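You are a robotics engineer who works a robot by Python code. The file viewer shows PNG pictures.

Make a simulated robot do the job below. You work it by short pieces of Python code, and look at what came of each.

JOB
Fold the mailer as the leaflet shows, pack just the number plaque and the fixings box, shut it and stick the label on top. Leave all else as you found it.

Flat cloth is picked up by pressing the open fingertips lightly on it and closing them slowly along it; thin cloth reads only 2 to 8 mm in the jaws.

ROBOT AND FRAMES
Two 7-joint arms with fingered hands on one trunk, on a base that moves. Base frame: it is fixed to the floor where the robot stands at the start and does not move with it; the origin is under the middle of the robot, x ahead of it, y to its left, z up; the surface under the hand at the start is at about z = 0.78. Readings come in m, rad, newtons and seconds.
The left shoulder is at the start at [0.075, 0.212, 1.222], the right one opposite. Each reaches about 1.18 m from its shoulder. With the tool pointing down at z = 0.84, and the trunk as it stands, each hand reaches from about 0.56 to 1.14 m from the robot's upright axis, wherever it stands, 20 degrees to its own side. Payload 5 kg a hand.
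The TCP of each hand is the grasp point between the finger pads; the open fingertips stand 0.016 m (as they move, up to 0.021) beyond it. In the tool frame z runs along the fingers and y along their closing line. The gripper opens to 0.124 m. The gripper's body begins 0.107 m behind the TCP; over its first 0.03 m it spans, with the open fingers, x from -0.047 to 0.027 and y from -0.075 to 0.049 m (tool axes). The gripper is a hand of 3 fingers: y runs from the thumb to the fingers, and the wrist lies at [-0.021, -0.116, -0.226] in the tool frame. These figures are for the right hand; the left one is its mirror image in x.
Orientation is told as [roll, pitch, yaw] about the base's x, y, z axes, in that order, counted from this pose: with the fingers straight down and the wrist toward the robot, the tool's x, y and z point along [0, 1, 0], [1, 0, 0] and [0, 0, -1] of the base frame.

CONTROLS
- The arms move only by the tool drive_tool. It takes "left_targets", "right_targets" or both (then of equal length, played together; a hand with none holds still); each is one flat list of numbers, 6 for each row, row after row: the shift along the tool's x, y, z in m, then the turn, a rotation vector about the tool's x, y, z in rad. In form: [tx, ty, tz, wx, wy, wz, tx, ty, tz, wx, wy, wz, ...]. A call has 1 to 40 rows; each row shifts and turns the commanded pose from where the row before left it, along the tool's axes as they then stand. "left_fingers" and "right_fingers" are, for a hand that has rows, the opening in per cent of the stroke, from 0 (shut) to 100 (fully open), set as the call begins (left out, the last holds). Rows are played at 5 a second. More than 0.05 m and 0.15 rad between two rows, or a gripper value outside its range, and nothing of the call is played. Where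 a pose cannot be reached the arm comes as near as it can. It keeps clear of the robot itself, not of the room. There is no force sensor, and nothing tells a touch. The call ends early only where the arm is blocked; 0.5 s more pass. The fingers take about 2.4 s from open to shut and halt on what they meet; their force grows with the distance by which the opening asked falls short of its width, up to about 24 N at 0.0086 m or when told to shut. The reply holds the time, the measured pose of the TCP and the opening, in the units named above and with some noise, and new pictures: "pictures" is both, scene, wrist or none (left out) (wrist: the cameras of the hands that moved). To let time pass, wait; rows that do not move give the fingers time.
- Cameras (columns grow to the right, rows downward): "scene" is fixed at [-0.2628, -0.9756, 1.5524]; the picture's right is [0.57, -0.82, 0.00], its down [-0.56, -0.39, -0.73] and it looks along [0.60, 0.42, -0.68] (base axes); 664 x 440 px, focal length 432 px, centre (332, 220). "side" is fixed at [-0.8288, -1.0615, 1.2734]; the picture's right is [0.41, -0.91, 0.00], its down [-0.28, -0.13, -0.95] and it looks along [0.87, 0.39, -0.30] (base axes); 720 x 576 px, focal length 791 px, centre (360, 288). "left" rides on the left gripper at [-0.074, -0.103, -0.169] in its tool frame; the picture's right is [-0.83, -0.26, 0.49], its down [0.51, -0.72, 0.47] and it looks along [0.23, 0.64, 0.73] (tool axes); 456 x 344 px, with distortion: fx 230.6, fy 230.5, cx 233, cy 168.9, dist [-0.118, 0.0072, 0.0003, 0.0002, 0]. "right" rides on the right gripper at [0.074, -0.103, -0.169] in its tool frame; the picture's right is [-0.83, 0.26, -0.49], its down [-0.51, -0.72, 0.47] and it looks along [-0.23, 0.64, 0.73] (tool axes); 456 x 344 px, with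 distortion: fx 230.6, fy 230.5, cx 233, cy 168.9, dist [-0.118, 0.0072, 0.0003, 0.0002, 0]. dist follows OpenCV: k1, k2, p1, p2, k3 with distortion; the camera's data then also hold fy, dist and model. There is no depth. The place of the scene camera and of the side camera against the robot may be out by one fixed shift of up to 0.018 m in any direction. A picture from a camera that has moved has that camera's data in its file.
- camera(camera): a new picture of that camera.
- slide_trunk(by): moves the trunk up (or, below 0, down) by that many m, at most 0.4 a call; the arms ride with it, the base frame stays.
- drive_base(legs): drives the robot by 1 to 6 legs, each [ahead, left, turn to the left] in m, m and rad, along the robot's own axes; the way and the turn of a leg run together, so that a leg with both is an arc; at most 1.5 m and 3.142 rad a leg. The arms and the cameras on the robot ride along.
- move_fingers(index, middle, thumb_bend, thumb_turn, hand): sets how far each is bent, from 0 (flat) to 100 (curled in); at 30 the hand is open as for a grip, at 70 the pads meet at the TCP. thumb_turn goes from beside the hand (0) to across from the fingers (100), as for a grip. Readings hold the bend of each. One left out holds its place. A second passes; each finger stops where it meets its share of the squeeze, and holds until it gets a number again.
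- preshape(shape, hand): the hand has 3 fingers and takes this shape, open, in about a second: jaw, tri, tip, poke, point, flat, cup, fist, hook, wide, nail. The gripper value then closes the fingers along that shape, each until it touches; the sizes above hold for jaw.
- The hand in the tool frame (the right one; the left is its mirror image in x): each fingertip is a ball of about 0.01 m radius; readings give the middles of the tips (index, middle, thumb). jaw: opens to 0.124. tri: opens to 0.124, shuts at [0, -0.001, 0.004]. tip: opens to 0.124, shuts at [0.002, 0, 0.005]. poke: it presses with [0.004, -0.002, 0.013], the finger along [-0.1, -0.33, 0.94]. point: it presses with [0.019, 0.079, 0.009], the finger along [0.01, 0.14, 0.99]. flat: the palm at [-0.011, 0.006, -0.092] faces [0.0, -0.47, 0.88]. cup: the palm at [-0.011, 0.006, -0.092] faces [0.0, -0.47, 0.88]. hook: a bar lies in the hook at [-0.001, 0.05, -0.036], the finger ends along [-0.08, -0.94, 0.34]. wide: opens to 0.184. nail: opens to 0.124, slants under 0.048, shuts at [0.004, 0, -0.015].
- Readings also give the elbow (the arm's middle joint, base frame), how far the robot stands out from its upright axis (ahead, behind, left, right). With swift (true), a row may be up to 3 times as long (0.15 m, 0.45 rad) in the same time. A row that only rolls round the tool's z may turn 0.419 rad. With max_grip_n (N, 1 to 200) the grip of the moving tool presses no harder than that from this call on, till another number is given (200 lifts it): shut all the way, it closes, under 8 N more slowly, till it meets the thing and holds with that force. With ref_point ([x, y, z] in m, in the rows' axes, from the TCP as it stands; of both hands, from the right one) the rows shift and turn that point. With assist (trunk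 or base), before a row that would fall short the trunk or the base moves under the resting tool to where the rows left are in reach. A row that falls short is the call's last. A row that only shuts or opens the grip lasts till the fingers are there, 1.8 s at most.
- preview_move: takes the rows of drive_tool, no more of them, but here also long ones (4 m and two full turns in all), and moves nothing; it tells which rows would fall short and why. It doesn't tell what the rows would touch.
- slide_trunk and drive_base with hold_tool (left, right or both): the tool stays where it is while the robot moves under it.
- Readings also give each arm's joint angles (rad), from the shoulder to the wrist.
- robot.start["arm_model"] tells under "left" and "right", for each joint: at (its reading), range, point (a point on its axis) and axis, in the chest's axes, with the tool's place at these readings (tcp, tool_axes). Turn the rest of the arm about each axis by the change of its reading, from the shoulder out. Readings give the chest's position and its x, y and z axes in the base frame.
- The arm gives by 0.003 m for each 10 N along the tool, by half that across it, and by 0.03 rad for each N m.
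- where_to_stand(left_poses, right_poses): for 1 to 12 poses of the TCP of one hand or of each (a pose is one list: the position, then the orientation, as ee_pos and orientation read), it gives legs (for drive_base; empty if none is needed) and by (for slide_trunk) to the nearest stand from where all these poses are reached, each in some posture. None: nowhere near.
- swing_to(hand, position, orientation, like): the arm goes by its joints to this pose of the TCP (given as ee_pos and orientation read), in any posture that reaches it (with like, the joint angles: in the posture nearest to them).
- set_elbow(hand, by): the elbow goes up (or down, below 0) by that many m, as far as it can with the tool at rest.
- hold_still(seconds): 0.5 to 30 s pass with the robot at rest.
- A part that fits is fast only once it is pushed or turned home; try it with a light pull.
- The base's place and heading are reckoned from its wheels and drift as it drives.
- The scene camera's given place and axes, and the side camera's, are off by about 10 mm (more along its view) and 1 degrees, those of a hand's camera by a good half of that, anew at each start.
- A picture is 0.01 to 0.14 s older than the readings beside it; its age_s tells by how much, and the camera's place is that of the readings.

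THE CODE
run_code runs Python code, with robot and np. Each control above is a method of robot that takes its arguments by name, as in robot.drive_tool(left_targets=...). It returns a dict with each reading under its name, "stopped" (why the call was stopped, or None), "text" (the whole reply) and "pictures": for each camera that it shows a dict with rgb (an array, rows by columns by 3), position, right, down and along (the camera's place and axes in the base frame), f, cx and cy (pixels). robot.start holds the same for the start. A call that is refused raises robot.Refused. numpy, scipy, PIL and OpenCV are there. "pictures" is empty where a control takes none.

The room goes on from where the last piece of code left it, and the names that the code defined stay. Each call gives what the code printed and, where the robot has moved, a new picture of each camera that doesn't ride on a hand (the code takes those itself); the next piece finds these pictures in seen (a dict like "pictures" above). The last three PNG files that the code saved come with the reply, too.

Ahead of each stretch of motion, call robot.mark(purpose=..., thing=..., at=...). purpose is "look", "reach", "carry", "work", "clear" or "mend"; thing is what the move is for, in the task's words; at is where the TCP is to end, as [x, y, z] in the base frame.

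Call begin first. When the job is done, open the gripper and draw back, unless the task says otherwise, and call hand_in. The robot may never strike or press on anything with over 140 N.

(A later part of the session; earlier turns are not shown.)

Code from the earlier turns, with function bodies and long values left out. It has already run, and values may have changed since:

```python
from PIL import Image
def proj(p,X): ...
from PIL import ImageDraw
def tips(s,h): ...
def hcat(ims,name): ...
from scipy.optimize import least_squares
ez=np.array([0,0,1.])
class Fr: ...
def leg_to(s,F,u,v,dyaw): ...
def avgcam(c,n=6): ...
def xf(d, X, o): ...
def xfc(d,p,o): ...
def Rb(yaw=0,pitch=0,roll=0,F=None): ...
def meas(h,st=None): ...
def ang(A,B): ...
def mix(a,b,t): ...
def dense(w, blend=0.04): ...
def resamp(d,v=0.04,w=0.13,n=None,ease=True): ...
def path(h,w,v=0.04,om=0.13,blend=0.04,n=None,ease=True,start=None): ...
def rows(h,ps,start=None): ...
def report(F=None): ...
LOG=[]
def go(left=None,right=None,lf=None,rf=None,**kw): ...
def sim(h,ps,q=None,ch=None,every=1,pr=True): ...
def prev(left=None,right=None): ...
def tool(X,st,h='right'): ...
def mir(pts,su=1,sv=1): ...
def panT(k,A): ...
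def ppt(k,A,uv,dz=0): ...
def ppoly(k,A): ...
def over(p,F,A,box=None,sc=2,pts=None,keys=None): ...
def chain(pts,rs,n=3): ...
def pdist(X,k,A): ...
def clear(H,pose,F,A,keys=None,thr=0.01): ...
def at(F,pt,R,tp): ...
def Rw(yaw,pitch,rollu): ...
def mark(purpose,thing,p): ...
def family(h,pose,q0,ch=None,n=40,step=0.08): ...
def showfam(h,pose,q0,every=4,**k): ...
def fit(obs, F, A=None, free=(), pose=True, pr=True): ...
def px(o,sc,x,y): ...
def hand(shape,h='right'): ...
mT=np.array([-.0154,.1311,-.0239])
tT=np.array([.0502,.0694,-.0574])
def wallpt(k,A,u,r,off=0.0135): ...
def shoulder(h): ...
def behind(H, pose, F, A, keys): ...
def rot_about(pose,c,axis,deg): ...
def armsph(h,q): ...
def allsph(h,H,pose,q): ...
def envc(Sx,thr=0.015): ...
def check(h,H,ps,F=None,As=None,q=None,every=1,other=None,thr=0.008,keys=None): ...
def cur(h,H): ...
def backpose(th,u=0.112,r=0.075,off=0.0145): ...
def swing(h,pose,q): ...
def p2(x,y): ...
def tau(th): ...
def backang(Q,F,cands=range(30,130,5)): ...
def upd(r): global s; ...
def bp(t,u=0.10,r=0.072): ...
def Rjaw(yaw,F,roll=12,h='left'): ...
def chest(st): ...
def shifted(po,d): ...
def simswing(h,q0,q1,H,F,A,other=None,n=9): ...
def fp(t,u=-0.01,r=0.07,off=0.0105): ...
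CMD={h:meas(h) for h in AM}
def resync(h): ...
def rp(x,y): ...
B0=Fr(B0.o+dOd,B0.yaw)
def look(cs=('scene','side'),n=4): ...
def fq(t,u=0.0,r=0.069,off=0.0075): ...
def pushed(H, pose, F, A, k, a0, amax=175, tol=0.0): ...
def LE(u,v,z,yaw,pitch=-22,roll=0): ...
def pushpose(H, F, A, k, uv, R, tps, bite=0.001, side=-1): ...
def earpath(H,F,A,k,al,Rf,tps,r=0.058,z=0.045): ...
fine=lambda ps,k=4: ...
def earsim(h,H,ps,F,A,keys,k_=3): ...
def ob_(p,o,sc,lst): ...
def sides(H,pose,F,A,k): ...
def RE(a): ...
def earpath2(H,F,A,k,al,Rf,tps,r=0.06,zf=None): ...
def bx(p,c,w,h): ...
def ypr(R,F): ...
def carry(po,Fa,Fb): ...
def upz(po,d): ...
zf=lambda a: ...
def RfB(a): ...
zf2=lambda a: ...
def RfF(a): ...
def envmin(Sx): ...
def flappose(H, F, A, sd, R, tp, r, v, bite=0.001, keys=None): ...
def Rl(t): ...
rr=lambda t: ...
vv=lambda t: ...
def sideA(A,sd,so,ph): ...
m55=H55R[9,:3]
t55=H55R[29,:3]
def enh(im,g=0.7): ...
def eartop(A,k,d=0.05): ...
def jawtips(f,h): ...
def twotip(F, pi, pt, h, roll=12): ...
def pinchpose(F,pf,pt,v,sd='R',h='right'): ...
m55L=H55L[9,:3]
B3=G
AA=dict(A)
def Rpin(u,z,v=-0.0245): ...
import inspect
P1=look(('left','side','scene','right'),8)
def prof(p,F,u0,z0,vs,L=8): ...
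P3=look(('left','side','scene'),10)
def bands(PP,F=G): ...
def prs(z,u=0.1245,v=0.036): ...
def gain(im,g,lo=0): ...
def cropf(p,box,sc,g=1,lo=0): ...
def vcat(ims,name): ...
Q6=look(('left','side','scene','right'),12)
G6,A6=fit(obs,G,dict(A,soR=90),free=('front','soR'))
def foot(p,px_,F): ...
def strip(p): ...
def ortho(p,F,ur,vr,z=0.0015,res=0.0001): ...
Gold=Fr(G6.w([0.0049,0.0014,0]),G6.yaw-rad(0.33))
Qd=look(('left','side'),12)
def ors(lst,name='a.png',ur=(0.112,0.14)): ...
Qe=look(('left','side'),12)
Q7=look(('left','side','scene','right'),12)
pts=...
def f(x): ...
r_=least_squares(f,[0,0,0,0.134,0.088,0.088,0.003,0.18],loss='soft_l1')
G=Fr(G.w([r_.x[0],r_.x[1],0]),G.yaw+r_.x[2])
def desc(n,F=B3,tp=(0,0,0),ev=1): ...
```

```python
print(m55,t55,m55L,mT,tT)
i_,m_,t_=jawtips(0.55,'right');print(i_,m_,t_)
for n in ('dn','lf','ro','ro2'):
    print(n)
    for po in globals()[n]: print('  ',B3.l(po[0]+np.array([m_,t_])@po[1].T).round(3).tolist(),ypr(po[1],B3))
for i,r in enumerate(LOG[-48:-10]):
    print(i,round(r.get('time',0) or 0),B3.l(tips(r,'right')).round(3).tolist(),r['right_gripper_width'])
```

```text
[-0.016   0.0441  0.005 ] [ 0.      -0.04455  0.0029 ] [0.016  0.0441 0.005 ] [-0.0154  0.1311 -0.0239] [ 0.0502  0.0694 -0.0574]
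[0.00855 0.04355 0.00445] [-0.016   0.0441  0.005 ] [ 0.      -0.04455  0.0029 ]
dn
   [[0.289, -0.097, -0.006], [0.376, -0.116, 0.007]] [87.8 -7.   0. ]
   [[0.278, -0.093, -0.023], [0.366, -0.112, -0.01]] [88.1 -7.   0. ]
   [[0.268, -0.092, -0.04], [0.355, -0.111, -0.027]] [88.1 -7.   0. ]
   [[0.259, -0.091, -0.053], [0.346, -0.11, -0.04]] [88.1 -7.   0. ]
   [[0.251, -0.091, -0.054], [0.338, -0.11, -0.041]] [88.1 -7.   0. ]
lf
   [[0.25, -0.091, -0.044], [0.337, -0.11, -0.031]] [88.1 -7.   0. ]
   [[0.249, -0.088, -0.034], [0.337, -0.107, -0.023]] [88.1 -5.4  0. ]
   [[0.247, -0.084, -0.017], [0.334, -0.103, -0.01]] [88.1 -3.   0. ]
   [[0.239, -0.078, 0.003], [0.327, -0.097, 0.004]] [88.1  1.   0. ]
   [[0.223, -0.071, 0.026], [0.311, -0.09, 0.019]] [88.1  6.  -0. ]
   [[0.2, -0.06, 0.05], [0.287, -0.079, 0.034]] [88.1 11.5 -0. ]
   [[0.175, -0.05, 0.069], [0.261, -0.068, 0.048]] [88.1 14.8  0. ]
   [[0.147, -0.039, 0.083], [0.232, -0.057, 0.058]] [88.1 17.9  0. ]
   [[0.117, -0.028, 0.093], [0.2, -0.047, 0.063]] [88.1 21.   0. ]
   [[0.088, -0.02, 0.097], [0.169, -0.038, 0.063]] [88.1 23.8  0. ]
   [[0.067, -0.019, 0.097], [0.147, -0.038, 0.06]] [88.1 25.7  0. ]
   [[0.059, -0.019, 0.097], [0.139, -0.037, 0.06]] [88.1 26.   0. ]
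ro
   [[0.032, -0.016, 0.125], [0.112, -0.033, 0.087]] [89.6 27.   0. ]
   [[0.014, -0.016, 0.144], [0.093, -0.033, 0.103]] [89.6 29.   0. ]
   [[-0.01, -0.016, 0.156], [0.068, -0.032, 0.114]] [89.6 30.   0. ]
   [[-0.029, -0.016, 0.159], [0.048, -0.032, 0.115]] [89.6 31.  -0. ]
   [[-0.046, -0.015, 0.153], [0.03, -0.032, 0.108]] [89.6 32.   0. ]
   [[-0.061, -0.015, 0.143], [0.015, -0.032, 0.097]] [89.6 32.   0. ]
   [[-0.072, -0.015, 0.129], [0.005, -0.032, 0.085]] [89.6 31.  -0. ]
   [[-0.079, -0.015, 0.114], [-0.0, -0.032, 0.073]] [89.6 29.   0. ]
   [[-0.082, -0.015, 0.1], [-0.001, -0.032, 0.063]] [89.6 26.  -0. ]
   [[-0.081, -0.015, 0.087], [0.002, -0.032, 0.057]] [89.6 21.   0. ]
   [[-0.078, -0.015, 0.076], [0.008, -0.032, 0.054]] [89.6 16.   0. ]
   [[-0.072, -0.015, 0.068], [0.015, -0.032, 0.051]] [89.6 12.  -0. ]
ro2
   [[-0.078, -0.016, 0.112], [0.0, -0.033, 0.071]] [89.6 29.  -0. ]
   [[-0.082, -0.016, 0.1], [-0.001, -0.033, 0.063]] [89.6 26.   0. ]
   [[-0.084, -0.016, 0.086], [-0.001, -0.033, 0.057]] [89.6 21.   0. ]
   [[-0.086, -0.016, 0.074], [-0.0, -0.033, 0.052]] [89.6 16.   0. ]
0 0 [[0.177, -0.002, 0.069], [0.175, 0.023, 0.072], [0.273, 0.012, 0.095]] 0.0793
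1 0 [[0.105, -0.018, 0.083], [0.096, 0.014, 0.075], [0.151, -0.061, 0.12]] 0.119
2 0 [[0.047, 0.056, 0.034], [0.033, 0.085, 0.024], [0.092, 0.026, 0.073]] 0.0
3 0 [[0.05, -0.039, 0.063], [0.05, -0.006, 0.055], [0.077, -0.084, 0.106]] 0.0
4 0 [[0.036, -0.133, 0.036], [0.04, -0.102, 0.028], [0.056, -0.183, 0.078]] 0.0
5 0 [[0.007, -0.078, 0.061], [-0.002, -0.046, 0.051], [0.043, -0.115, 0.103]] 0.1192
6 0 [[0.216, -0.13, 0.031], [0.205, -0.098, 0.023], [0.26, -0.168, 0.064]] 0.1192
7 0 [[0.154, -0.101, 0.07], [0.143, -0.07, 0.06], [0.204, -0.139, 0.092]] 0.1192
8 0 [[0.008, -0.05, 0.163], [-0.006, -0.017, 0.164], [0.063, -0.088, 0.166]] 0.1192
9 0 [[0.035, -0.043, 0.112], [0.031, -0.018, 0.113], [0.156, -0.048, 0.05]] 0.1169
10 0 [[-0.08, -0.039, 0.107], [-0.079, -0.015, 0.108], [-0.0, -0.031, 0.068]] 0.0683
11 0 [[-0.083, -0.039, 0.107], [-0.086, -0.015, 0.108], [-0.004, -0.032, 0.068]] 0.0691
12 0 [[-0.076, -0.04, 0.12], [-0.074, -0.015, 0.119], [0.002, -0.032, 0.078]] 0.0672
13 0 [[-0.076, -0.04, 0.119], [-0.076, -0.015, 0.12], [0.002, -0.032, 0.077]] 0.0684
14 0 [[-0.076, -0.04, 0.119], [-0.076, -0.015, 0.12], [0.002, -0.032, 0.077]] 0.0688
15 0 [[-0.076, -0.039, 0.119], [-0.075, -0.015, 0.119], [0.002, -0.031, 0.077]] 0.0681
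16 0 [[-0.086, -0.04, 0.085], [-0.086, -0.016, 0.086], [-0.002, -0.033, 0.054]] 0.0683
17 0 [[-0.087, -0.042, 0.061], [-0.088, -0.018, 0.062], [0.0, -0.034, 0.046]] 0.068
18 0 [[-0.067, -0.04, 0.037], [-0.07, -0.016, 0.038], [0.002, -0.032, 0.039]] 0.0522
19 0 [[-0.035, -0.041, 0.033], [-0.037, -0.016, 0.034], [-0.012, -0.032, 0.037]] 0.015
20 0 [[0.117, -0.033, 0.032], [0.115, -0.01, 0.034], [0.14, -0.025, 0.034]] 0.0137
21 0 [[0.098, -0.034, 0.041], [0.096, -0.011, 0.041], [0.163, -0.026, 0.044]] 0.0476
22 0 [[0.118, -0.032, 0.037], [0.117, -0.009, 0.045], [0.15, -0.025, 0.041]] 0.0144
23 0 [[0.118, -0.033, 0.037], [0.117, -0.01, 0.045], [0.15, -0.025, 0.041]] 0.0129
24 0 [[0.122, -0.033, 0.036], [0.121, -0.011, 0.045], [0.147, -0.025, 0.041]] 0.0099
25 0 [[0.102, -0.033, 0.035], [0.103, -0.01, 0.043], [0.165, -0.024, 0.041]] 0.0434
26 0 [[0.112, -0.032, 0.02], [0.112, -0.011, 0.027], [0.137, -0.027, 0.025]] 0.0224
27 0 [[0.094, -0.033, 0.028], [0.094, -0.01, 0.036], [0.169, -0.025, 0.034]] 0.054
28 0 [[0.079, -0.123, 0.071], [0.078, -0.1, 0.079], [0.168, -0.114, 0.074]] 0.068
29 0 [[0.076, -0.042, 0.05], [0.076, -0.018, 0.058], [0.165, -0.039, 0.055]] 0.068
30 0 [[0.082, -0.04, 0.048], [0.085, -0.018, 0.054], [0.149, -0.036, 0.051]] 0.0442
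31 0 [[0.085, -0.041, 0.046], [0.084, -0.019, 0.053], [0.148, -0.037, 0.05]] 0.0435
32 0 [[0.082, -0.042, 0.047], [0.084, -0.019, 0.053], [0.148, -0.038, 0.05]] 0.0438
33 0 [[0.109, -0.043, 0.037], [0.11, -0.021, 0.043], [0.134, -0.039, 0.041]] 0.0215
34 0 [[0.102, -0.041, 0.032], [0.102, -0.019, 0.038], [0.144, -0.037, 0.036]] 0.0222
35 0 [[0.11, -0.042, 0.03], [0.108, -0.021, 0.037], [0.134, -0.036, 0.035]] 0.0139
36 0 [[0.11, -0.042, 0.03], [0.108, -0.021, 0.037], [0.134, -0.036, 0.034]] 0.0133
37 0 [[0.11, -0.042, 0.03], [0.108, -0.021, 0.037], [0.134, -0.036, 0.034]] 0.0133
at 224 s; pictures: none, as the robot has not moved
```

```python
A=dict(AA,front=87,back=90,soR=90,stR=80,siR=100,efL=78,ebL=85)
HL=hand(0.55,'left');iL,mL,tL=jawtips(0.55,'left')
def leftplan(F,sch):
    ps=[];As=[]
    for so,ph,yaw,pit,rol,r,v in sch:
        a=sideA(A,'L',so,ph)
        if so>70: a.update(efL=max(78,so-2),ebL=max(85,so-2))
        ps.append(flappose(HL,F,a,'L',Rb(yaw,pit,rol,F),mL,r,v));As.append(a)
    return ps,As
sch=[(0,0,-55,38,0,0.17,-0.064),(8,7,-56,38,0,0.168,-0.062),(22,18,-61,37,0,0.165,-0.055),(38,30,-67,35,0,0.162,-0.045),(55,35,-74,32,0,0.16,-0.035),(72,36,-81,30,0,0.158,-0.025),(88,37,-86,30,0,0.157,-0.018),(90,52,-88,31,0,0.157,-0.016),(90,66,-88,32,0,0.157,-0.016),(90,78,-88,31,0,0.157,-0.016),(90,88,-88,29,0,0.157,-0.016),(90,99,-88,26,0,0.158,-0.016),(90,110,-88,21,0,0.161,-0.016),(90,119,-88,16,0,0.165,-0.016)]
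ps,As=leftplan(G,sch)
for po in ps: print(G.l(po[0]+np.array([iL,mL,tL])@po[1].T).round(3).tolist())
p_app=[upz(CMD['left'],0.04),at(G,(-0.15,-0.05,0.15),Rb(-70,25,0,G),mL),shifted(ps[0],G.d([-0.02,-0.045,0.07])),shifted(ps[0],G.d([-0.015,-0.025,-0.008]))]
ap=path('left',p_app,v=0.045,om=0.14)
qs=check('left',HL,ap,G,A,every=3)
qs=check('left',HL,ps,G,As,q=qs[-1])
```

```text
[[-0.289, -0.085, -0.061], [-0.302, -0.064, -0.061], [-0.351, -0.118, -0.114]]
[[-0.296, -0.083, -0.011], [-0.309, -0.062, -0.011], [-0.359, -0.115, -0.064]]
[[-0.282, -0.077, 0.06], [-0.294, -0.055, 0.06], [-0.349, -0.104, 0.009]]
[[-0.241, -0.068, 0.117], [-0.25, -0.045, 0.117], [-0.312, -0.089, 0.068]]
[[-0.196, -0.059, 0.147], [-0.202, -0.035, 0.147], [-0.271, -0.071, 0.102]]
[[-0.15, -0.049, 0.158], [-0.153, -0.025, 0.158], [-0.228, -0.053, 0.116]]
[[-0.107, -0.043, 0.156], [-0.108, -0.018, 0.156], [-0.184, -0.039, 0.113]]
[[-0.087, -0.041, 0.145], [-0.088, -0.016, 0.145], [-0.164, -0.035, 0.101]]
[[-0.076, -0.041, 0.133], [-0.077, -0.016, 0.133], [-0.152, -0.035, 0.088]]
[[-0.07, -0.041, 0.121], [-0.07, -0.016, 0.121], [-0.146, -0.035, 0.077]]
[[-0.066, -0.041, 0.111], [-0.066, -0.016, 0.111], [-0.144, -0.035, 0.069]]
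[[-0.056, -0.041, 0.138], [-0.056, -0.016, 0.138], [-0.136, -0.035, 0.101]]
[[-0.041, -0.041, 0.137], [-0.041, -0.016, 0.137], [-0.124, -0.035, 0.107]]
[[-0.059, -0.041, 0.072], [-0.059, -0.016, 0.072], [-0.144, -0.035, 0.049]]
0  m0.55 q [ 1.3  0.2 -0.7  1.3  1.2 -1.2 -0.8] el [-0.13 -0.51  0.21] {}
3  m0.76 q [ 1.1  0.4 -0.6  1.6  1.3 -1.2 -0.8] el [-0.22 -0.58  0.17] {}
6  m0.79 q [ 0.9  0.5 -0.4  1.7  1.5 -1.2 -0.8] el [-0.3  -0.67  0.16] {}
9  m0.77 q [ 0.7  0.6 -0.2  1.7  1.6 -1.1 -1. ] el [-0.33 -0.78  0.13] {}
12  m0.88 q [ 0.4  0.6 -0.   1.6  1.8 -1.  -1.3] el [-0.31 -0.87  0.11] {}
15  m0.93 q [ 0.5  0.5 -0.   1.4  1.9 -1.1 -1.5] el [-0.28 -0.85  0.09] {}
0  m0.91 q [ 0.5  0.5 -0.1  1.4  1.8 -1.  -1.5] el [-0.27 -0.83  0.09] {'siL': (-1, 3, 'out')}
1  m0.96 q [ 0.5  0.6 -0.1  1.5  1.8 -1.  -1.4] el [-0.3  -0.83  0.1 ] {'siL': (-1, 4, 'out')}
2  m0.90 q [ 0.6  0.6 -0.1  1.5  1.8 -1.1 -1.3] el [-0.32 -0.8   0.12] {'siL': (-1, 5, 'out')}
3  m0.84 q [ 0.7  0.6 -0.2  1.6  1.8 -1.2 -1.2] el [-0.33 -0.76  0.14] {'siL': (-1, 6, 'out')}
4  m0.75 q [ 0.9  0.6 -0.3  1.6  1.8 -1.3 -1.1] el [-0.33 -0.71  0.16] {'siL': (-1, 19, 'out')}
5  m0.67 q [ 1.   0.6 -0.4  1.5  1.7 -1.3 -1.1] el [-0.31 -0.66  0.17] {'siL': (-1, 19, 'out')}
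6  m0.63 q [ 1.1  0.5 -0.4  1.4  1.7 -1.4 -1.2] el [-0.28 -0.63  0.17] {'siL': (-1, 19, 'out')}
7  m0.62 q [ 1.1  0.4 -0.5  1.4  1.7 -1.4 -1.2] el [-0.26 -0.62  0.17] {'siL': (-1, 9, 'out')}
8  m0.63 q [ 1.1  0.4 -0.5  1.4  1.8 -1.4 -1.2] el [-0.26 -0.62  0.16] {'efL': (7, 29, 'out'), 'soL': (7, 29, 'out'), 'siL': (-1, 9, 'out')}
9  m0.64 q [ 1.1  0.4 -0.5  1.4  1.7 -1.4 -1.2] el [-0.25 -0.62  0.16] {'efL': (1, 29, 'out'), 'soL': (1, 29, 'out'), 'stL': (6, 28, 'out'), 'siL': (-1, 9, 'out')}
10  m0.65 q [ 1.1  0.4 -0.5  1.4  1.7 -1.4 -1.2] el [-0.25 -0.62  0.16] {'efL': (-1, 29, 'out'), 'soL': (-1, 29, 'out'), 'stL': (6, 27, 'out'), 'siL': (-1, 9, 'out')}
11  m0.64 q [ 1.1  0.4 -0.5  1.4  1.7 -1.4 -1.1] el [-0.26 -0.6   0.17] {'efL': (4, 29, 'out'), 'soL': (-1, 29, 'out'), 'stL': (-3, 29, 'out'), 'siL': (1, 29, 'out')}
12  m0.64 q [ 1.1  0.4 -0.6  1.5  1.6 -1.4 -1. ] el [-0.25 -0.59  0.18] {'soL': (8, 29, 'in'), 'stL': (-1, 29, 'out'), 'siL': (-1, 29, 'out')}
13  m0.65 q [ 1.1  0.4 -0.6  1.4  1.5 -1.4 -1.1] el [-0.26 -0.6   0.18] {'efL': (-1, 29, 'out'), 'soL': (-1, 29, 'out'), 'stL': (7, 25, 'out'), 'siL': (-1, 9, 'out')}
at 224 s; pictures: none, as the robot has not moved
```

```python
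def Lp(u,z,pit,v=-0.016,F=None): return at(F or G,(u,v,z),Rb(-88,pit,0,F or G),mL)
ps[11]=Lp(-0.063,0.099,26);ps[12]=Lp(-0.0605,0.086,21);ps[13]=Lp(-0.059,0.073,16)
HR=hand(0.30,'right');iR,mR,tR=jawtips(0.30,'right')
Rh=Rb(88,-1,-6,G)
def hold(z,u=0.015,v=-0.015): return at(G,(u,v,z),Rh,iR)
print(G.l(hold(0.0145)[0]+np.array([iR,mR,tR])@Rh.T).round(4))
wr=[shifted(CMD['right'],G.d([-0.008,-0.018,0.085])),upz(mix(CMD['right'],hold(0.03),0.6),0.095),hold(0.07),hold(0.0095)]
n=len(ap)
pr_=path('right',wr,n=n-2,blend=0.03);pr_=[CMD['right']]*2+pr_
ql=check('left',HL,ap,every=100)
OL=[allsph('left',HL,po,q) for po,q in zip(ap,ql)]
qr=check('right',HR,pr_,G,A,other=OL)
OR=allsph('right',HR,pr_[-1],qr[-1])
_=check('left',HL,ps[6:],G,As[6:],other=OR,q=qs[5])
print(clear(HR,pr_[-1],G,As[10],thr=0.03),clear(HR,pr_[-1],G,As[8],thr=0.03))
```

```text
[[ 0.015  -0.015   0.0145]
 [ 0.0155  0.0092  0.0167]
 [ 0.0728 -0.0089  0.0177]]
0  m0.55 q [ 1.3  0.2 -0.7  1.3  1.2 -1.2 -0.8] el [-0.13 -0.51  0.21] {}
15  m0.93 q [ 0.5  0.5 -0.   1.4  1.9 -1.1 -1.5] el [-0.28 -0.85  0.09] {}
0  m0.75 q [ 1.8  0.9 -1.8  1.7  1.7 -0.6 -1. ] el [ 0.71 -0.48  0.43] {'efR': (3, 9, 'in'), 'soR': (5, 9, 'in'), 'stR': (3, 12, 'in'), 'siR': (-6, 9, 'out')}
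1  m0.75 q [ 1.8  0.9 -1.8  1.7  1.7 -0.6 -1. ] el [ 0.71 -0.48  0.43] {'efR': (3, 9, 'in'), 'soR': (5, 9, 'in'), 'stR': (3, 12, 'in'), 'siR': (-6, 9, 'out'), 'other': (37, 30, 19)}
2  m0.75 q [ 1.8  1.  -1.8  1.7  1.7 -0.6 -1. ] el [ 0.71 -0.48  0.44] {'efR': (4, 9, 'in'), 'soR': (6, 9, 'in'), 'stR': (5, 12, 'out'), 'siR': (-5, 9, 'out')}
3  m0.75 q [ 1.8  1.  -1.8  1.7  1.7 -0.6 -1. ] el [ 0.72 -0.49  0.44] {'efR': (6, 9, 'in'), 'soR': (8, 9, 'in'), 'stR': (6, 14, 'in'), 'siR': (-3, 9, 'out')}
4  m0.74 q [ 1.9  1.  -1.8  1.8  1.7 -0.6 -0.9] el [ 0.72 -0.49  0.45] {'efR': (8, 9, 'in'), 'stR': (2, 9, 'in'), 'siR': (-1, 9, 'out')}
5  m0.71 q [ 1.9  1.  -1.8  1.8  1.7 -0.6 -0.9] el [ 0.72 -0.49  0.46] {'stR': (7, 19, 'out'), 'siR': (6, 19, 'out')}
6  m0.73 q [ 1.9  1.  -1.8  1.8  1.8 -0.7 -0.9] el [ 0.71 -0.48  0.47] {}
7  m0.78 q [ 1.9  0.9 -1.8  1.7  1.8 -0.7 -0.9] el [ 0.7  -0.46  0.47] {}
8  m0.79 q [ 1.9  0.9 -1.8  1.7  1.8 -0.7 -0.9] el [ 0.68 -0.45  0.46] {}
9  m0.80 q [ 1.9  0.8 -1.8  1.6  1.9 -0.8 -0.9] el [ 0.66 -0.44  0.46] {}
10  m0.80 q [ 1.9  0.8 -1.8  1.6  1.9 -0.8 -0.9] el [ 0.65 -0.43  0.45] {}
11  m0.80 q [ 1.8  0.7 -1.8  1.5  1.9 -0.8 -0.9] el [ 0.63 -0.42  0.44] {}
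12  m0.80 q [ 1.8  0.7 -1.8  1.5  1.9 -0.7 -1. ] el [ 0.62 -0.42  0.43] {}
13  m0.80 q [ 1.8  0.7 -1.8  1.5  1.9 -0.7 -1. ] el [ 0.62 -0.42  0.42] {}
14  m0.80 q [ 1.8  0.7 -1.8  1.5  1.9 -0.7 -1. ] el [ 0.62 -0.42  0.41] {'table': (8, 19), 'base': (5, 19, 'in')}
15  m0.80 q [ 1.8  0.7 -1.8  1.5  1.9 -0.7 -1. ] el [ 0.61 -0.42  0.4 ] {'table': (-1, 19), 'base': (-4, 19, 'in')}
0  m0.63 q [ 1.1  0.5 -0.4  1.4  1.7 -1.4 -1.2] el [-0.28 -0.63  0.17] {'siL': (-1, 19, 'out')}
1  m0.62 q [ 1.1  0.4 -0.5  1.4  1.7 -1.4 -1.2] el [-0.26 -0.62  0.17] {'siL': (-1, 9, 'out')}
2  m0.63 q [ 1.1  0.4 -0.5  1.4  1.8 -1.4 -1.2] el [-0.26 -0.62  0.16] {'efL': (7, 29, 'out'), 'soL': (7, 29, 'out'), 'siL': (-1, 9, 'out')}
3  m0.64 q [ 1.1  0.4 -0.5  1.4  1.7 -1.4 -1.2] el [-0.25 -0.62  0.16] {'efL': (1, 29, 'out'), 'soL': (1, 29, 'out'), 'stL': (6, 28, 'out'), 'siL': (-1, 9, 'out')}
4  m0.65 q [ 1.1  0.4 -0.5  1.4  1.7 -1.4 -1.2] el [-0.25 -0.62  0.16] {'efL': (-1, 29, 'out'), 'soL': (-1, 29, 'out'), 'stL': (6, 27, 'out'), 'siL': (-1, 9, 'out')}
5  m0.65 q [ 1.1  0.4 -0.5  1.4  1.7 -1.4 -1.2] el [-0.25 -0.61  0.16] {'efL': (-2, 29, 'out'), 'soL': (-2, 29, 'out'), 'stL': (6, 26, 'out'), 'siL': (0, 9, 'out')}
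6  m0.65 q [ 1.1  0.4 -0.6  1.4  1.6 -1.4 -1.1] el [-0.25 -0.61  0.17] {'efL': (-2, 29, 'out'), 'soL': (-2, 29, 'out'), 'stL': (8, 26, 'in'), 'siL': (1, 9, 'out'), 'other': (34, 6, 1)}
7  m0.65 q [ 1.1  0.4 -0.6  1.4  1.5 -1.4 -1.1] el [-0.26 -0.6   0.18] {'efL': (-1, 29, 'out'), 'soL': (-1, 29, 'out'), 'stL': (6, 25, 'out'), 'siL': (0, 9, 'out'), 'other': (29, 6, 2)}
{'base': (-4, 19, 'in'), 'stR': (25, 22, 'in'), 'siR': (23, 22, 'out'), 'siL': (28, 1, 'in'), 'table': (0, 19)} {'base': (-4, 19, 'in'), 'stR': (25, 22, 'in'), 'siR': (23, 22, 'out'), 'table': (0, 19)}
at 224 s; pictures: none, as the robot has not moved
```

```python
HR=hand(0.34,'right');iR,mR,tR=jawtips(0.34,'right')
wr=[shifted(CMD['right'],G.d([-0.012,-0.002,0.008])),shifted(CMD['right'],G.d([-0.014,-0.02,0.088])),upz(mix(CMD['right'],hold(0.03,0.012),0.6),0.095),hold(0.07,0.012),hold(0.0095,0.012)]
pr_=path('right',wr,n=n-1,blend=0.02);pr_=[CMD['right']]+pr_
qr=check('right',HR,pr_,G,A,other=OL,every=2)
mark('reach','left side flap of the mailer',ap[-1][0])
go(left=ap,right=pr_)
report(G)
Q8=look(('left','side','scene','right'),8)
hcat([over(Q8['scene'],G,A,(190,150,370,330),5),over(Q8['side'],G,A,(140,230,420,420),3.5)],'a.png')
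hcat([over(Q8['left'],G,A,None,2),over(Q8['right'],G,A,None,2)],'c.png')
```

```text
0  m0.75 q [ 1.8  0.9 -1.8  1.7  1.7 -0.6 -1. ] el [ 0.71 -0.48  0.43] {'efR': (5, 9, 'in'), 'soR': (7, 9, 'in'), 'stR': (4, 12, 'in'), 'siR': (-4, 9, 'out')}
2  m0.75 q [ 1.8  0.9 -1.8  1.7  1.7 -0.6 -0.9] el [ 0.71 -0.48  0.44] {'other': (34, 2, 19)}
4  m0.71 q [ 1.9  1.  -1.8  1.8  1.7 -0.6 -0.9] el [ 0.72 -0.49  0.46] {}
6  m0.74 q [ 1.9  0.9 -1.8  1.8  1.8 -0.7 -0.9] el [ 0.71 -0.47  0.47] {}
8  m0.80 q [ 1.9  0.8 -1.8  1.7  1.9 -0.7 -0.9] el [ 0.67 -0.44  0.46] {}
10  m0.80 q [ 1.9  0.8 -1.8  1.6  1.9 -0.8 -0.9] el [ 0.64 -0.42  0.45] {}
12  m0.80 q [ 1.8  0.7 -1.8  1.5  1.9 -0.7 -1. ] el [ 0.62 -0.42  0.43] {}
14  m0.79 q [ 1.8  0.7 -1.8  1.5  1.9 -0.7 -1. ] el [ 0.61 -0.41  0.41] {'table': (7, 19), 'base': (4, 19, 'in')}
15  m0.79 q [ 1.8  0.7 -1.8  1.5  1.9 -0.7 -1. ] el [ 0.61 -0.41  0.4 ] {'table': (-1, 19), 'base': (-4, 19, 'in')}
left tcp [-0.3387 -0.1247 -0.0937] err [ 0.1 -0.9 -1.1] rot [ 0.006 -0.003 -0.003] w 0.0668 elbow [-0.28 -0.85  0.09] q [0.48, 0.52, -0.031, 1.41, 1.852, -1.059, -1.534]
   tips [[-0.303, -0.1112, -0.0706], [-0.3171, -0.0898, -0.0706], [-0.3671, -0.1431, -0.1233]] [48.0, 48.0, 49.0, 100.0]
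right tcp [ 0.0408 -0.0077  0.02  ] err [-2.1  0.5  4.5] rot [-0.003  0.013  0.001] w 0.0435 elbow [ 0.62 -0.41  0.4 ] q [1.763, 0.696, -1.761, 1.47, 1.918, -0.71, -1.002]
   tips [[0.0119, -0.0153, 0.0148], [0.0107, 0.0092, 0.0176], [0.0715, -0.0085, 0.0174]] [58.0, 57.0, 56.0, 100.0]
at 228 s; pictures: scene, side, a.png, c.png
```

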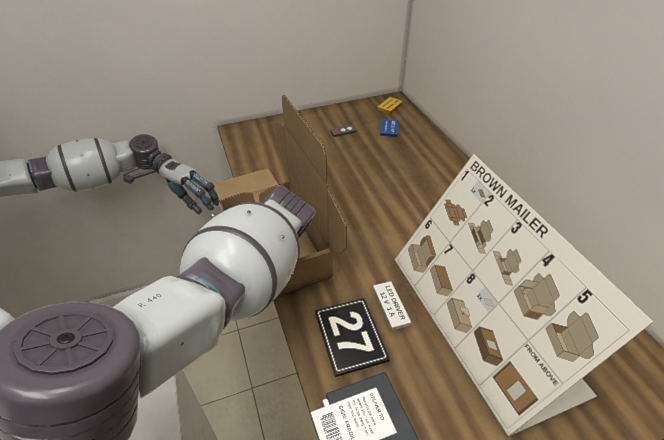

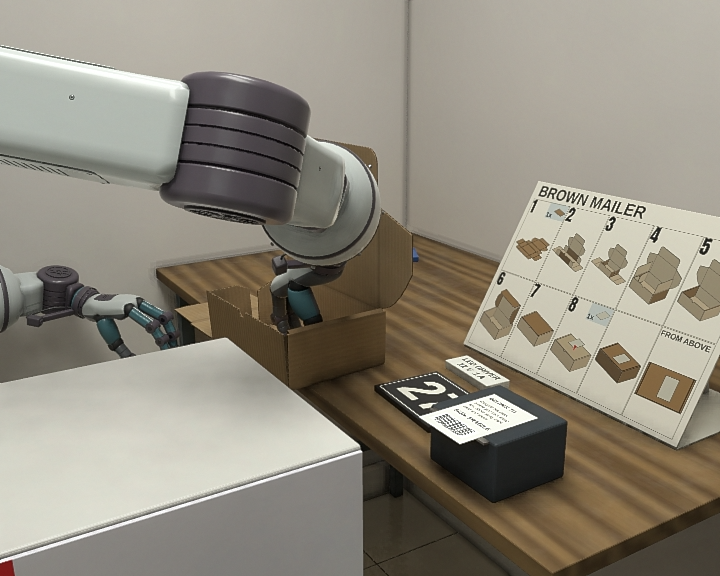

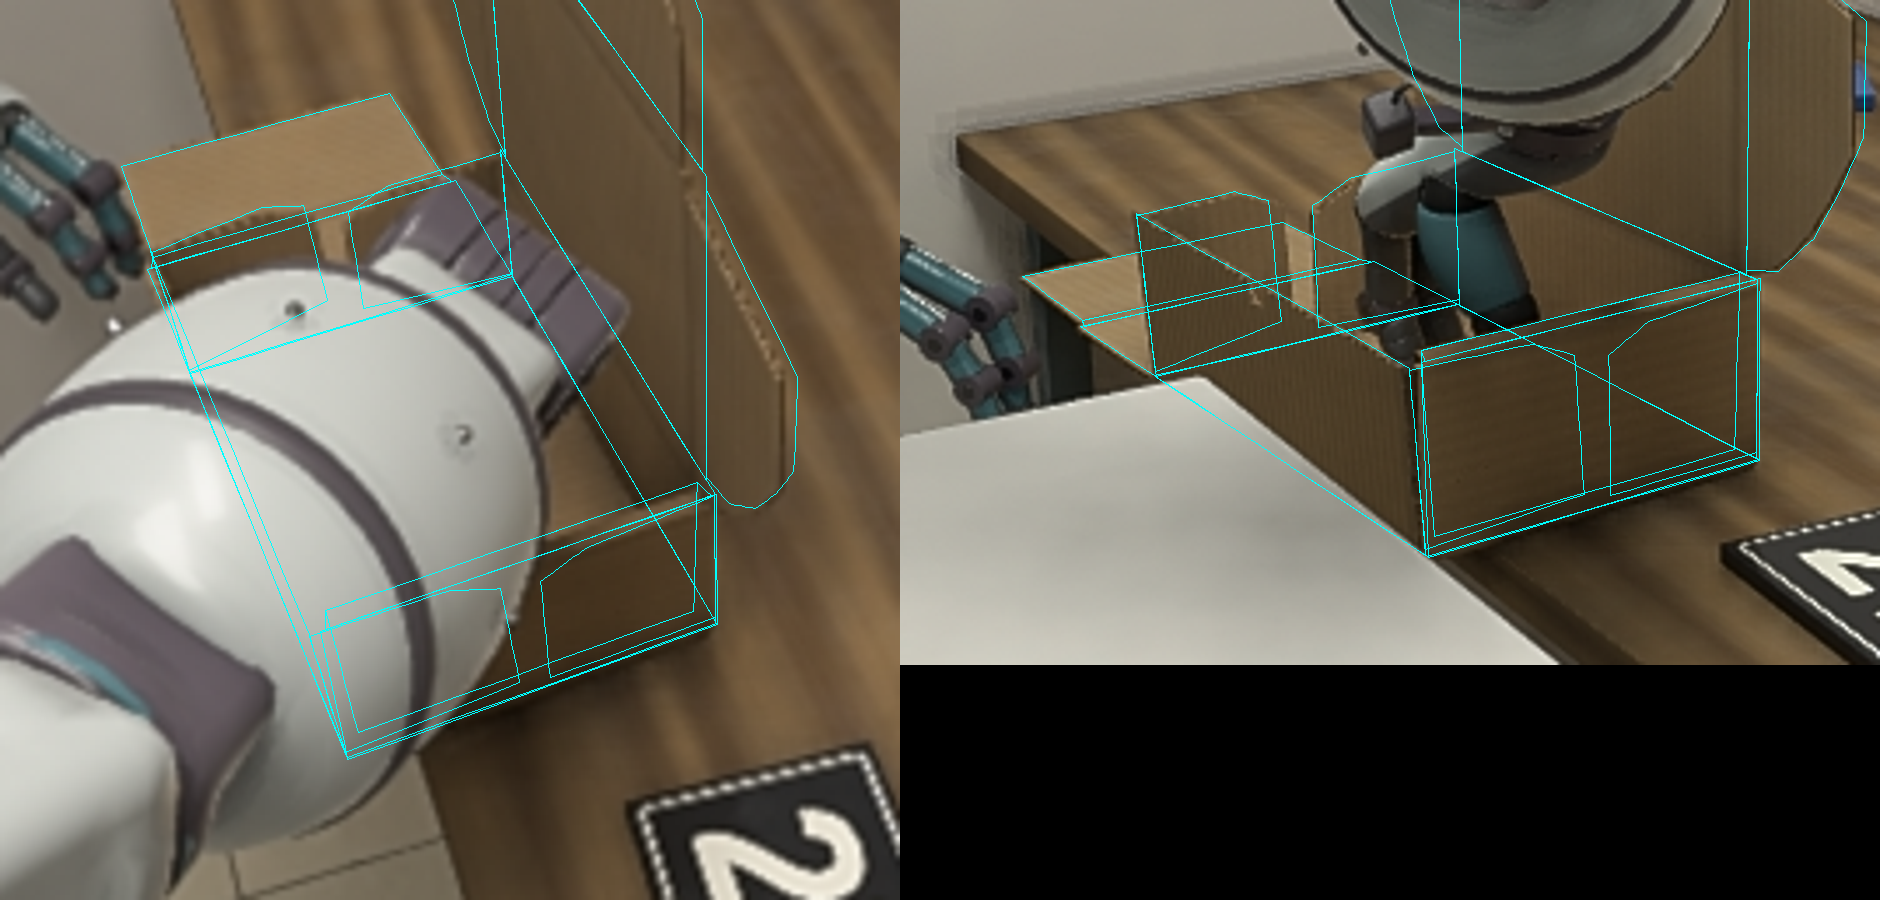

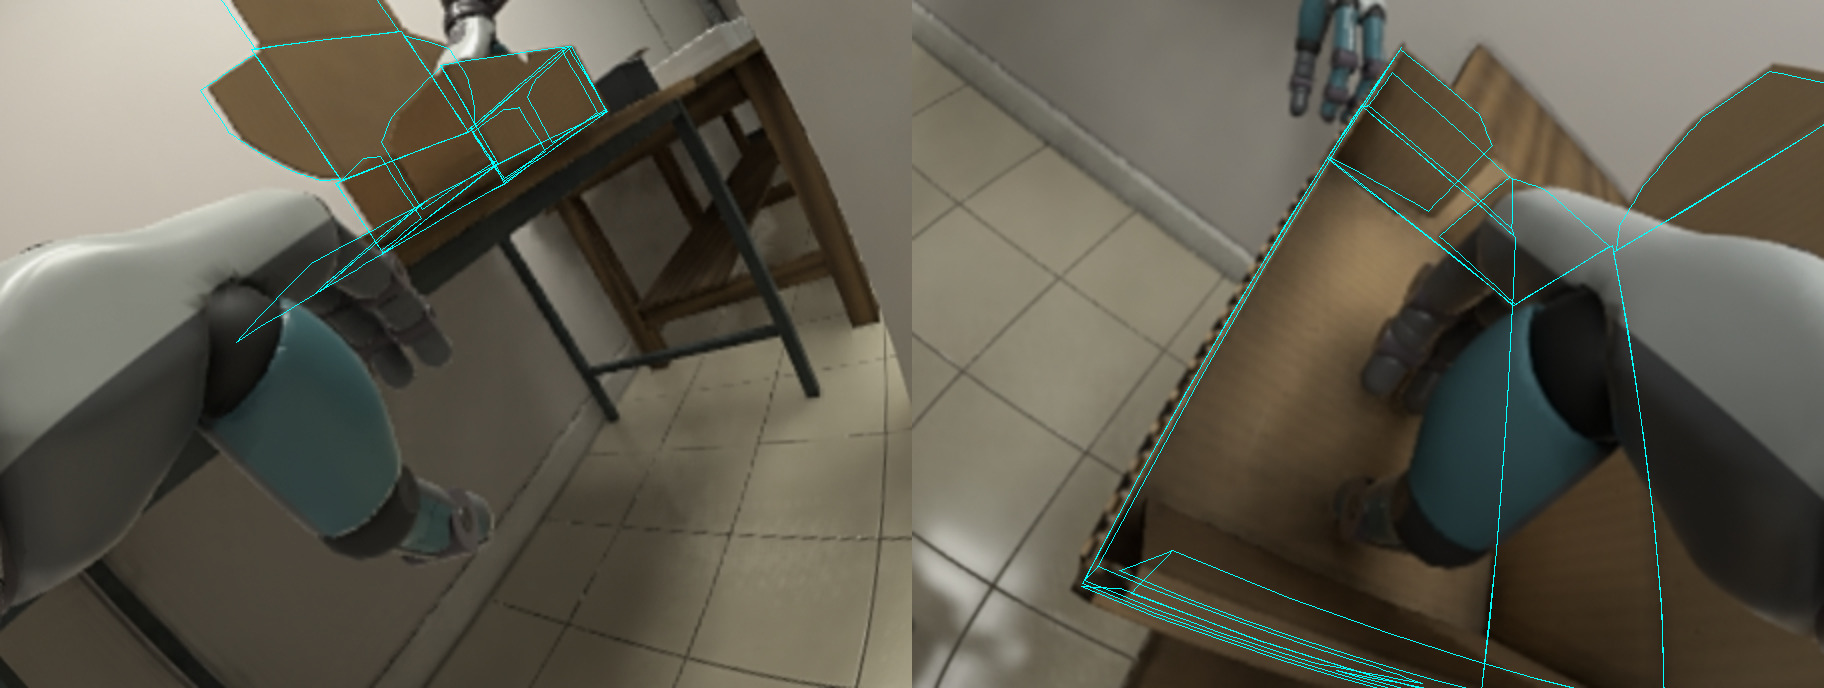

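```python
Q8r=look(('right',),16)['right']
hcat([cropf(Q8r,(70,220,330,344),6,2.6)],'a.png')
o=ortho(Q8r,G,(0.08,0.14),(-0.1,0.1),res=0.00015);im=Image.fromarray(np.clip((o-3)*3.5,0,255).astype(np.uint8));d=ImageDraw.Draw(im)
for u in (0.09,0.1,0.11,0.12,0.13): d.line([(0,(0.14-u)/0.00015),(25,(0.14-u)/0.00015)],fill=(0,255,255))
im.save('b.png');print(G.l(Q8r['position']))
```

```text
[ 0.13597112 -0.0993623   0.1796194 ]
at 228 s; pictures: a.png, b.png
```

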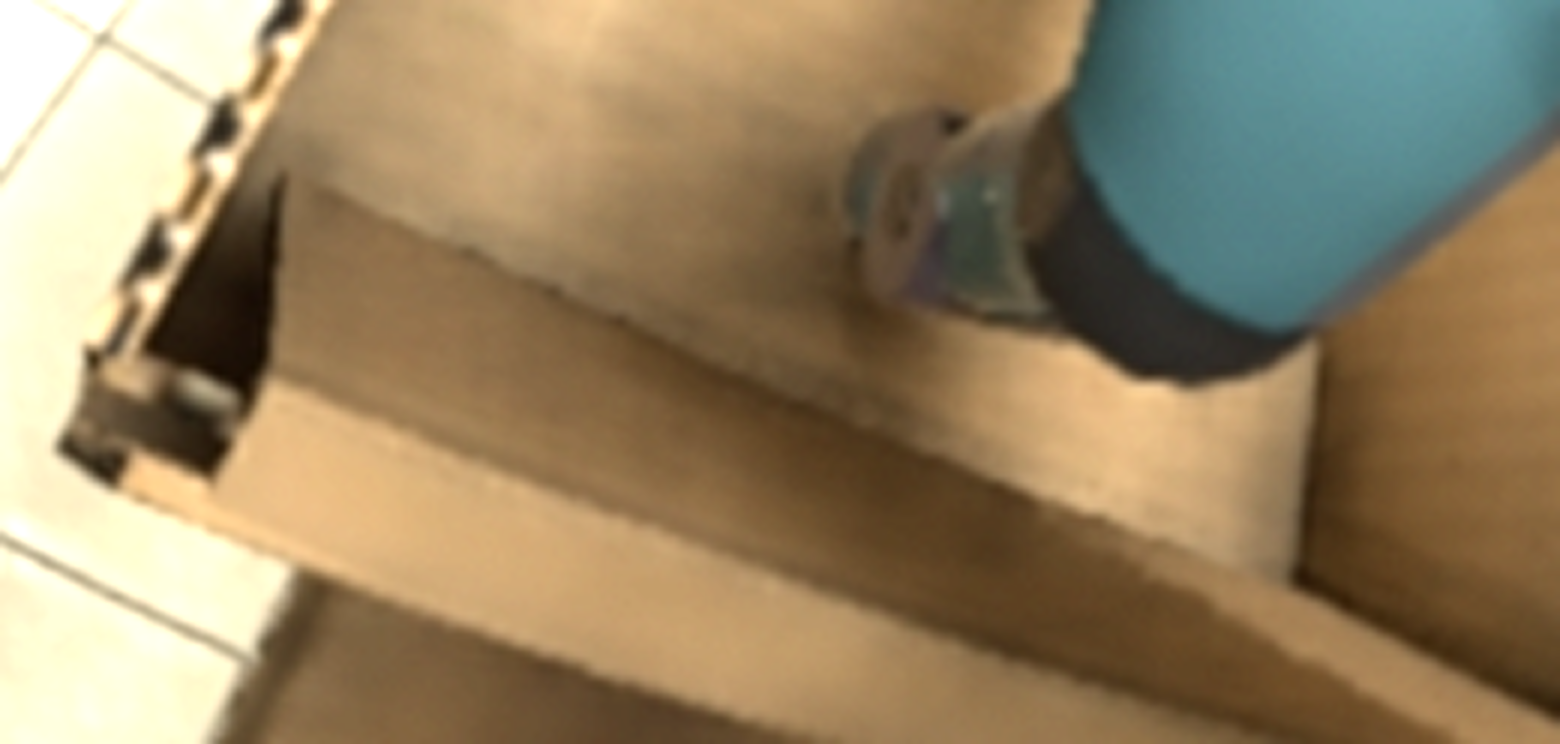

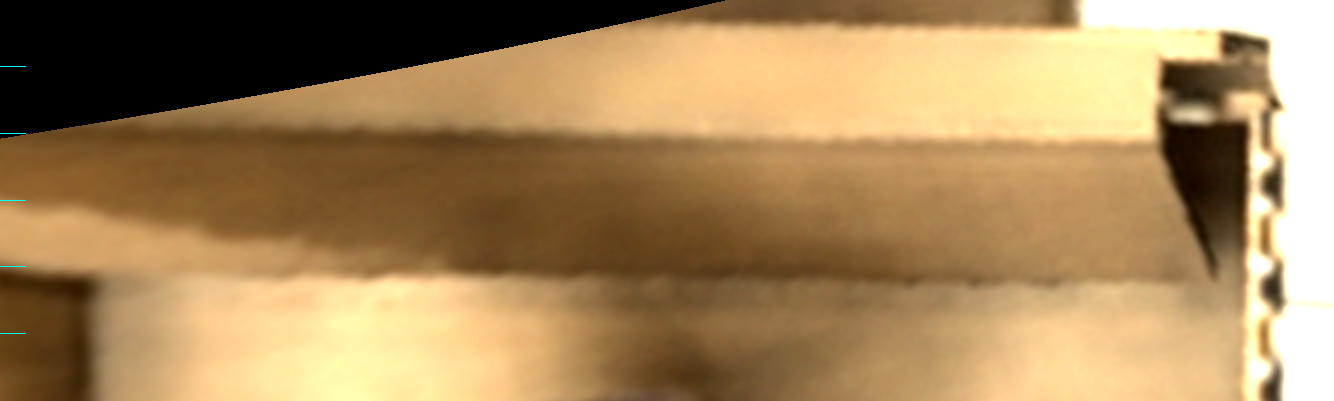

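```python
ims=[]
for p,F in ((P1['right'],Gold),(Q6['right'],G6),(Q7['right'],G)):
    c=proj(p,F.w([[0.128,-0.08,0.09]]))[0].round().astype(int);print(c,F.l(p['position']).round(3))
    ims.append(cropf(p,(c[0]-22,c[1]-22,c[0]+22,c[1]+22),13,2.6))
hcat(ims,'a.png')
strip(Q8['side'])
hcat([cropf(x['side'],(280,300,400,345),12,1.8) for x in (Q8,)],'b.png')
vcat([cropf(x['side'],(275,300,400,345),10,1.8) for x in (P3,Qd,Qe)],'c.png')
```

```text
[239 164] [ 0.226 -0.152  0.183]
[246 162] [ 0.225 -0.152  0.177]
[251 151] [ 0.236 -0.155  0.177]
top 314.89 bottom 316.64 width 1.75
at 228 s; pictures: a.png, b.png, c.png
```

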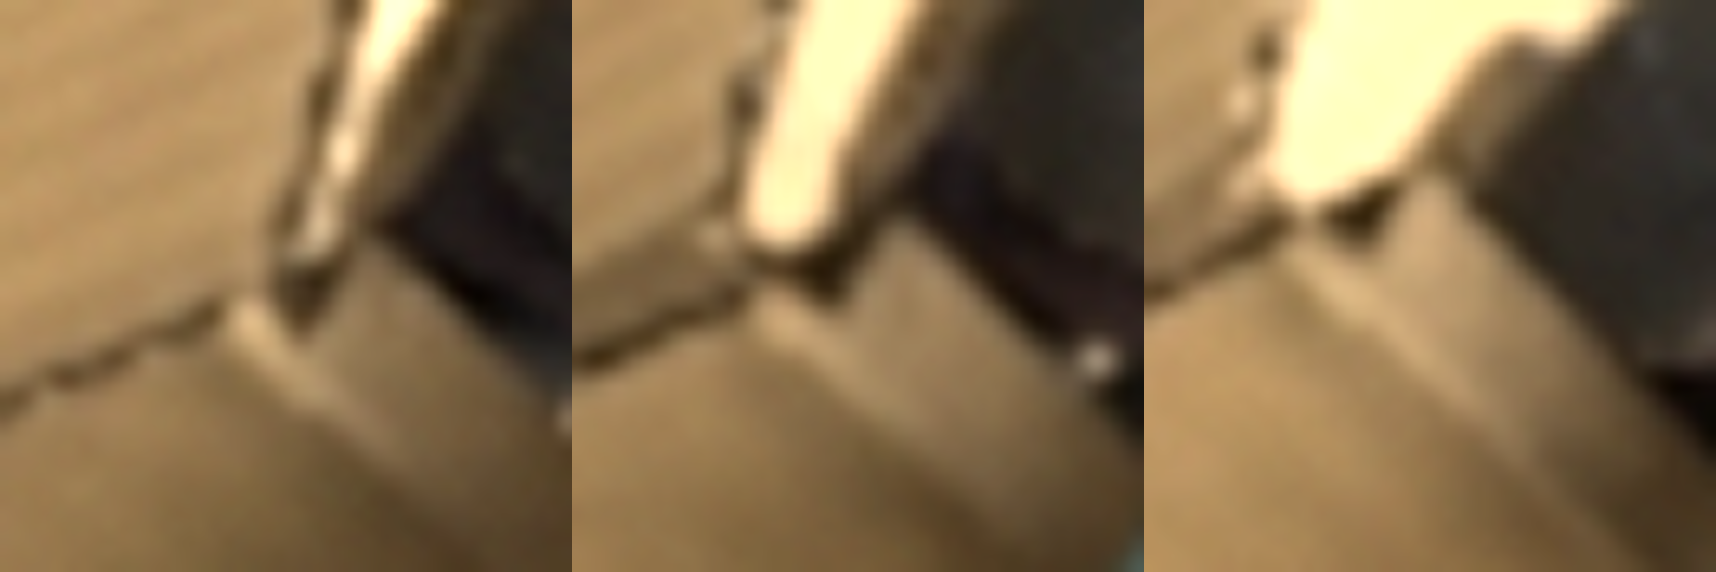

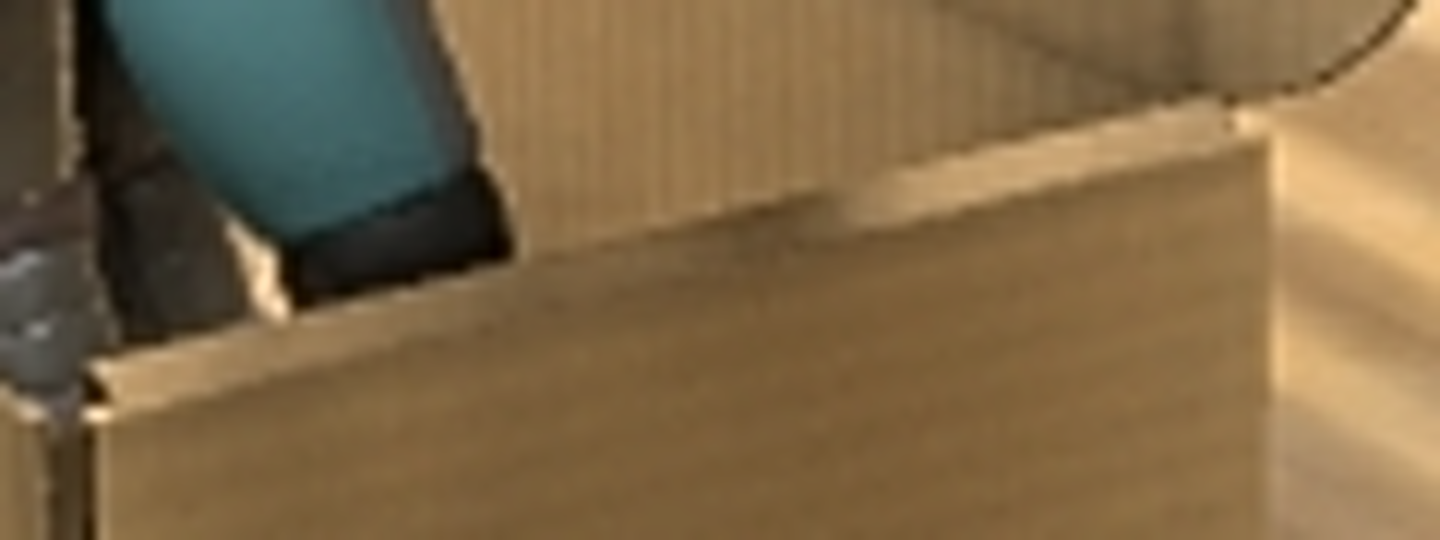

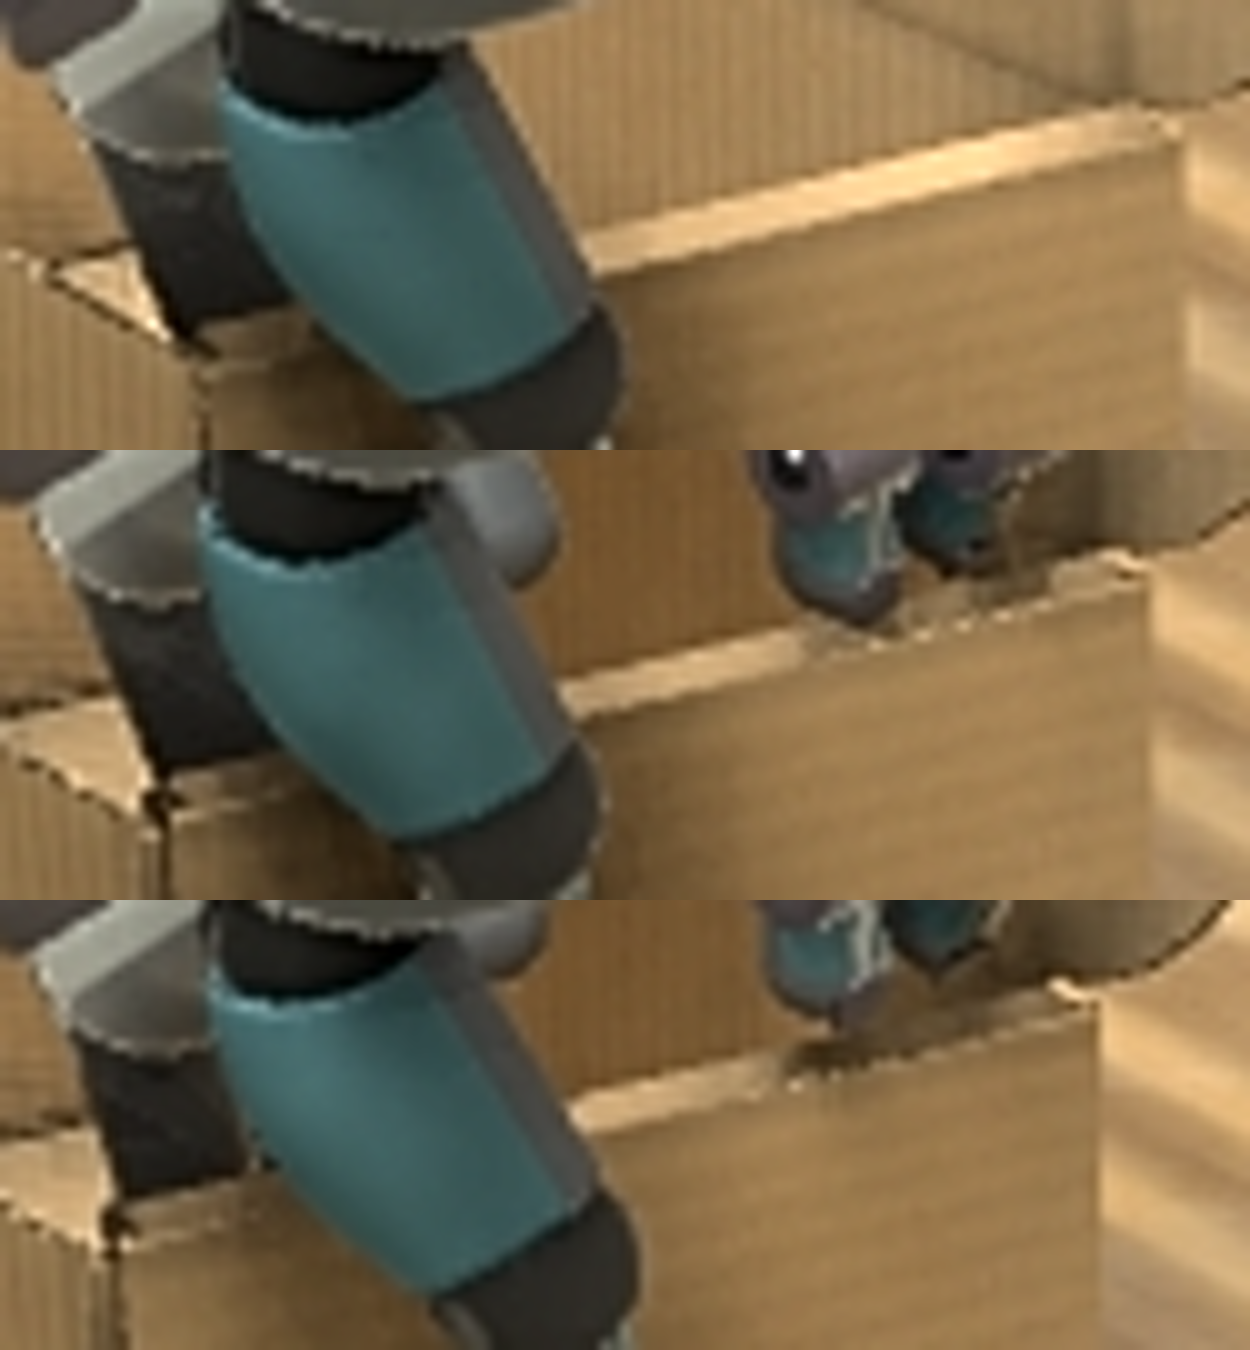

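```python
pl=path('left',[shifted(ps[0],-ez*0.005)]+ps[1:10],v=0.028,om=0.1,blend=0.015)
print(len(pl))
mark('work','left side wall of the mailer',pl[-1][0])
go(left=pl)
report(G)
Q9=look(('left','side','scene','right'),6)
a=As[9]
hcat([over(Q9['scene'],G,a,(190,130,370,310),5,keys=['base','soL','siL']),over(Q9['side'],G,a,(140,200,420,420),3.5,keys=['base','soL','siL'])],'a.png')
hcat([cropf(Q9['left'],(0,0,456,344),2,1.3),cropf(Q9['right'],(0,0,456,344),2,1.3)],'c.png')
```

```text
17
left tcp [-0.1115 -0.0348  0.1036] err [-2.1 -1.4  0.7] rot [ 0.007 -0.006 -0.002] w 0.068 elbow [-0.25 -0.62  0.16] q [1.045, 0.417, -0.449, 1.391, 1.723, -1.377, -1.22]
   tips [[-0.0698, -0.043, 0.1228], [-0.0731, -0.0177, 0.1234], [-0.1487, -0.0349, 0.0783]] [47.0, 48.0, 49.0, 100.0]
right tcp [ 0.0419 -0.007   0.0195] err [-1.   1.3  4. ] rot [-0.006  0.015  0.002] w 0.0421 elbow [ 0.61 -0.42  0.4 ] q [1.761, 0.698, -1.759, 1.468, 1.922, -0.71, -1.005]
   tips [[0.0105, -0.0146, 0.0137], [0.0117, 0.0099, 0.0172], [0.0736, -0.0075, 0.0146]] [57.0, 57.0, 57.0, 100.0]
at 232 s; pictures: scene, side, a.png, c.png
```

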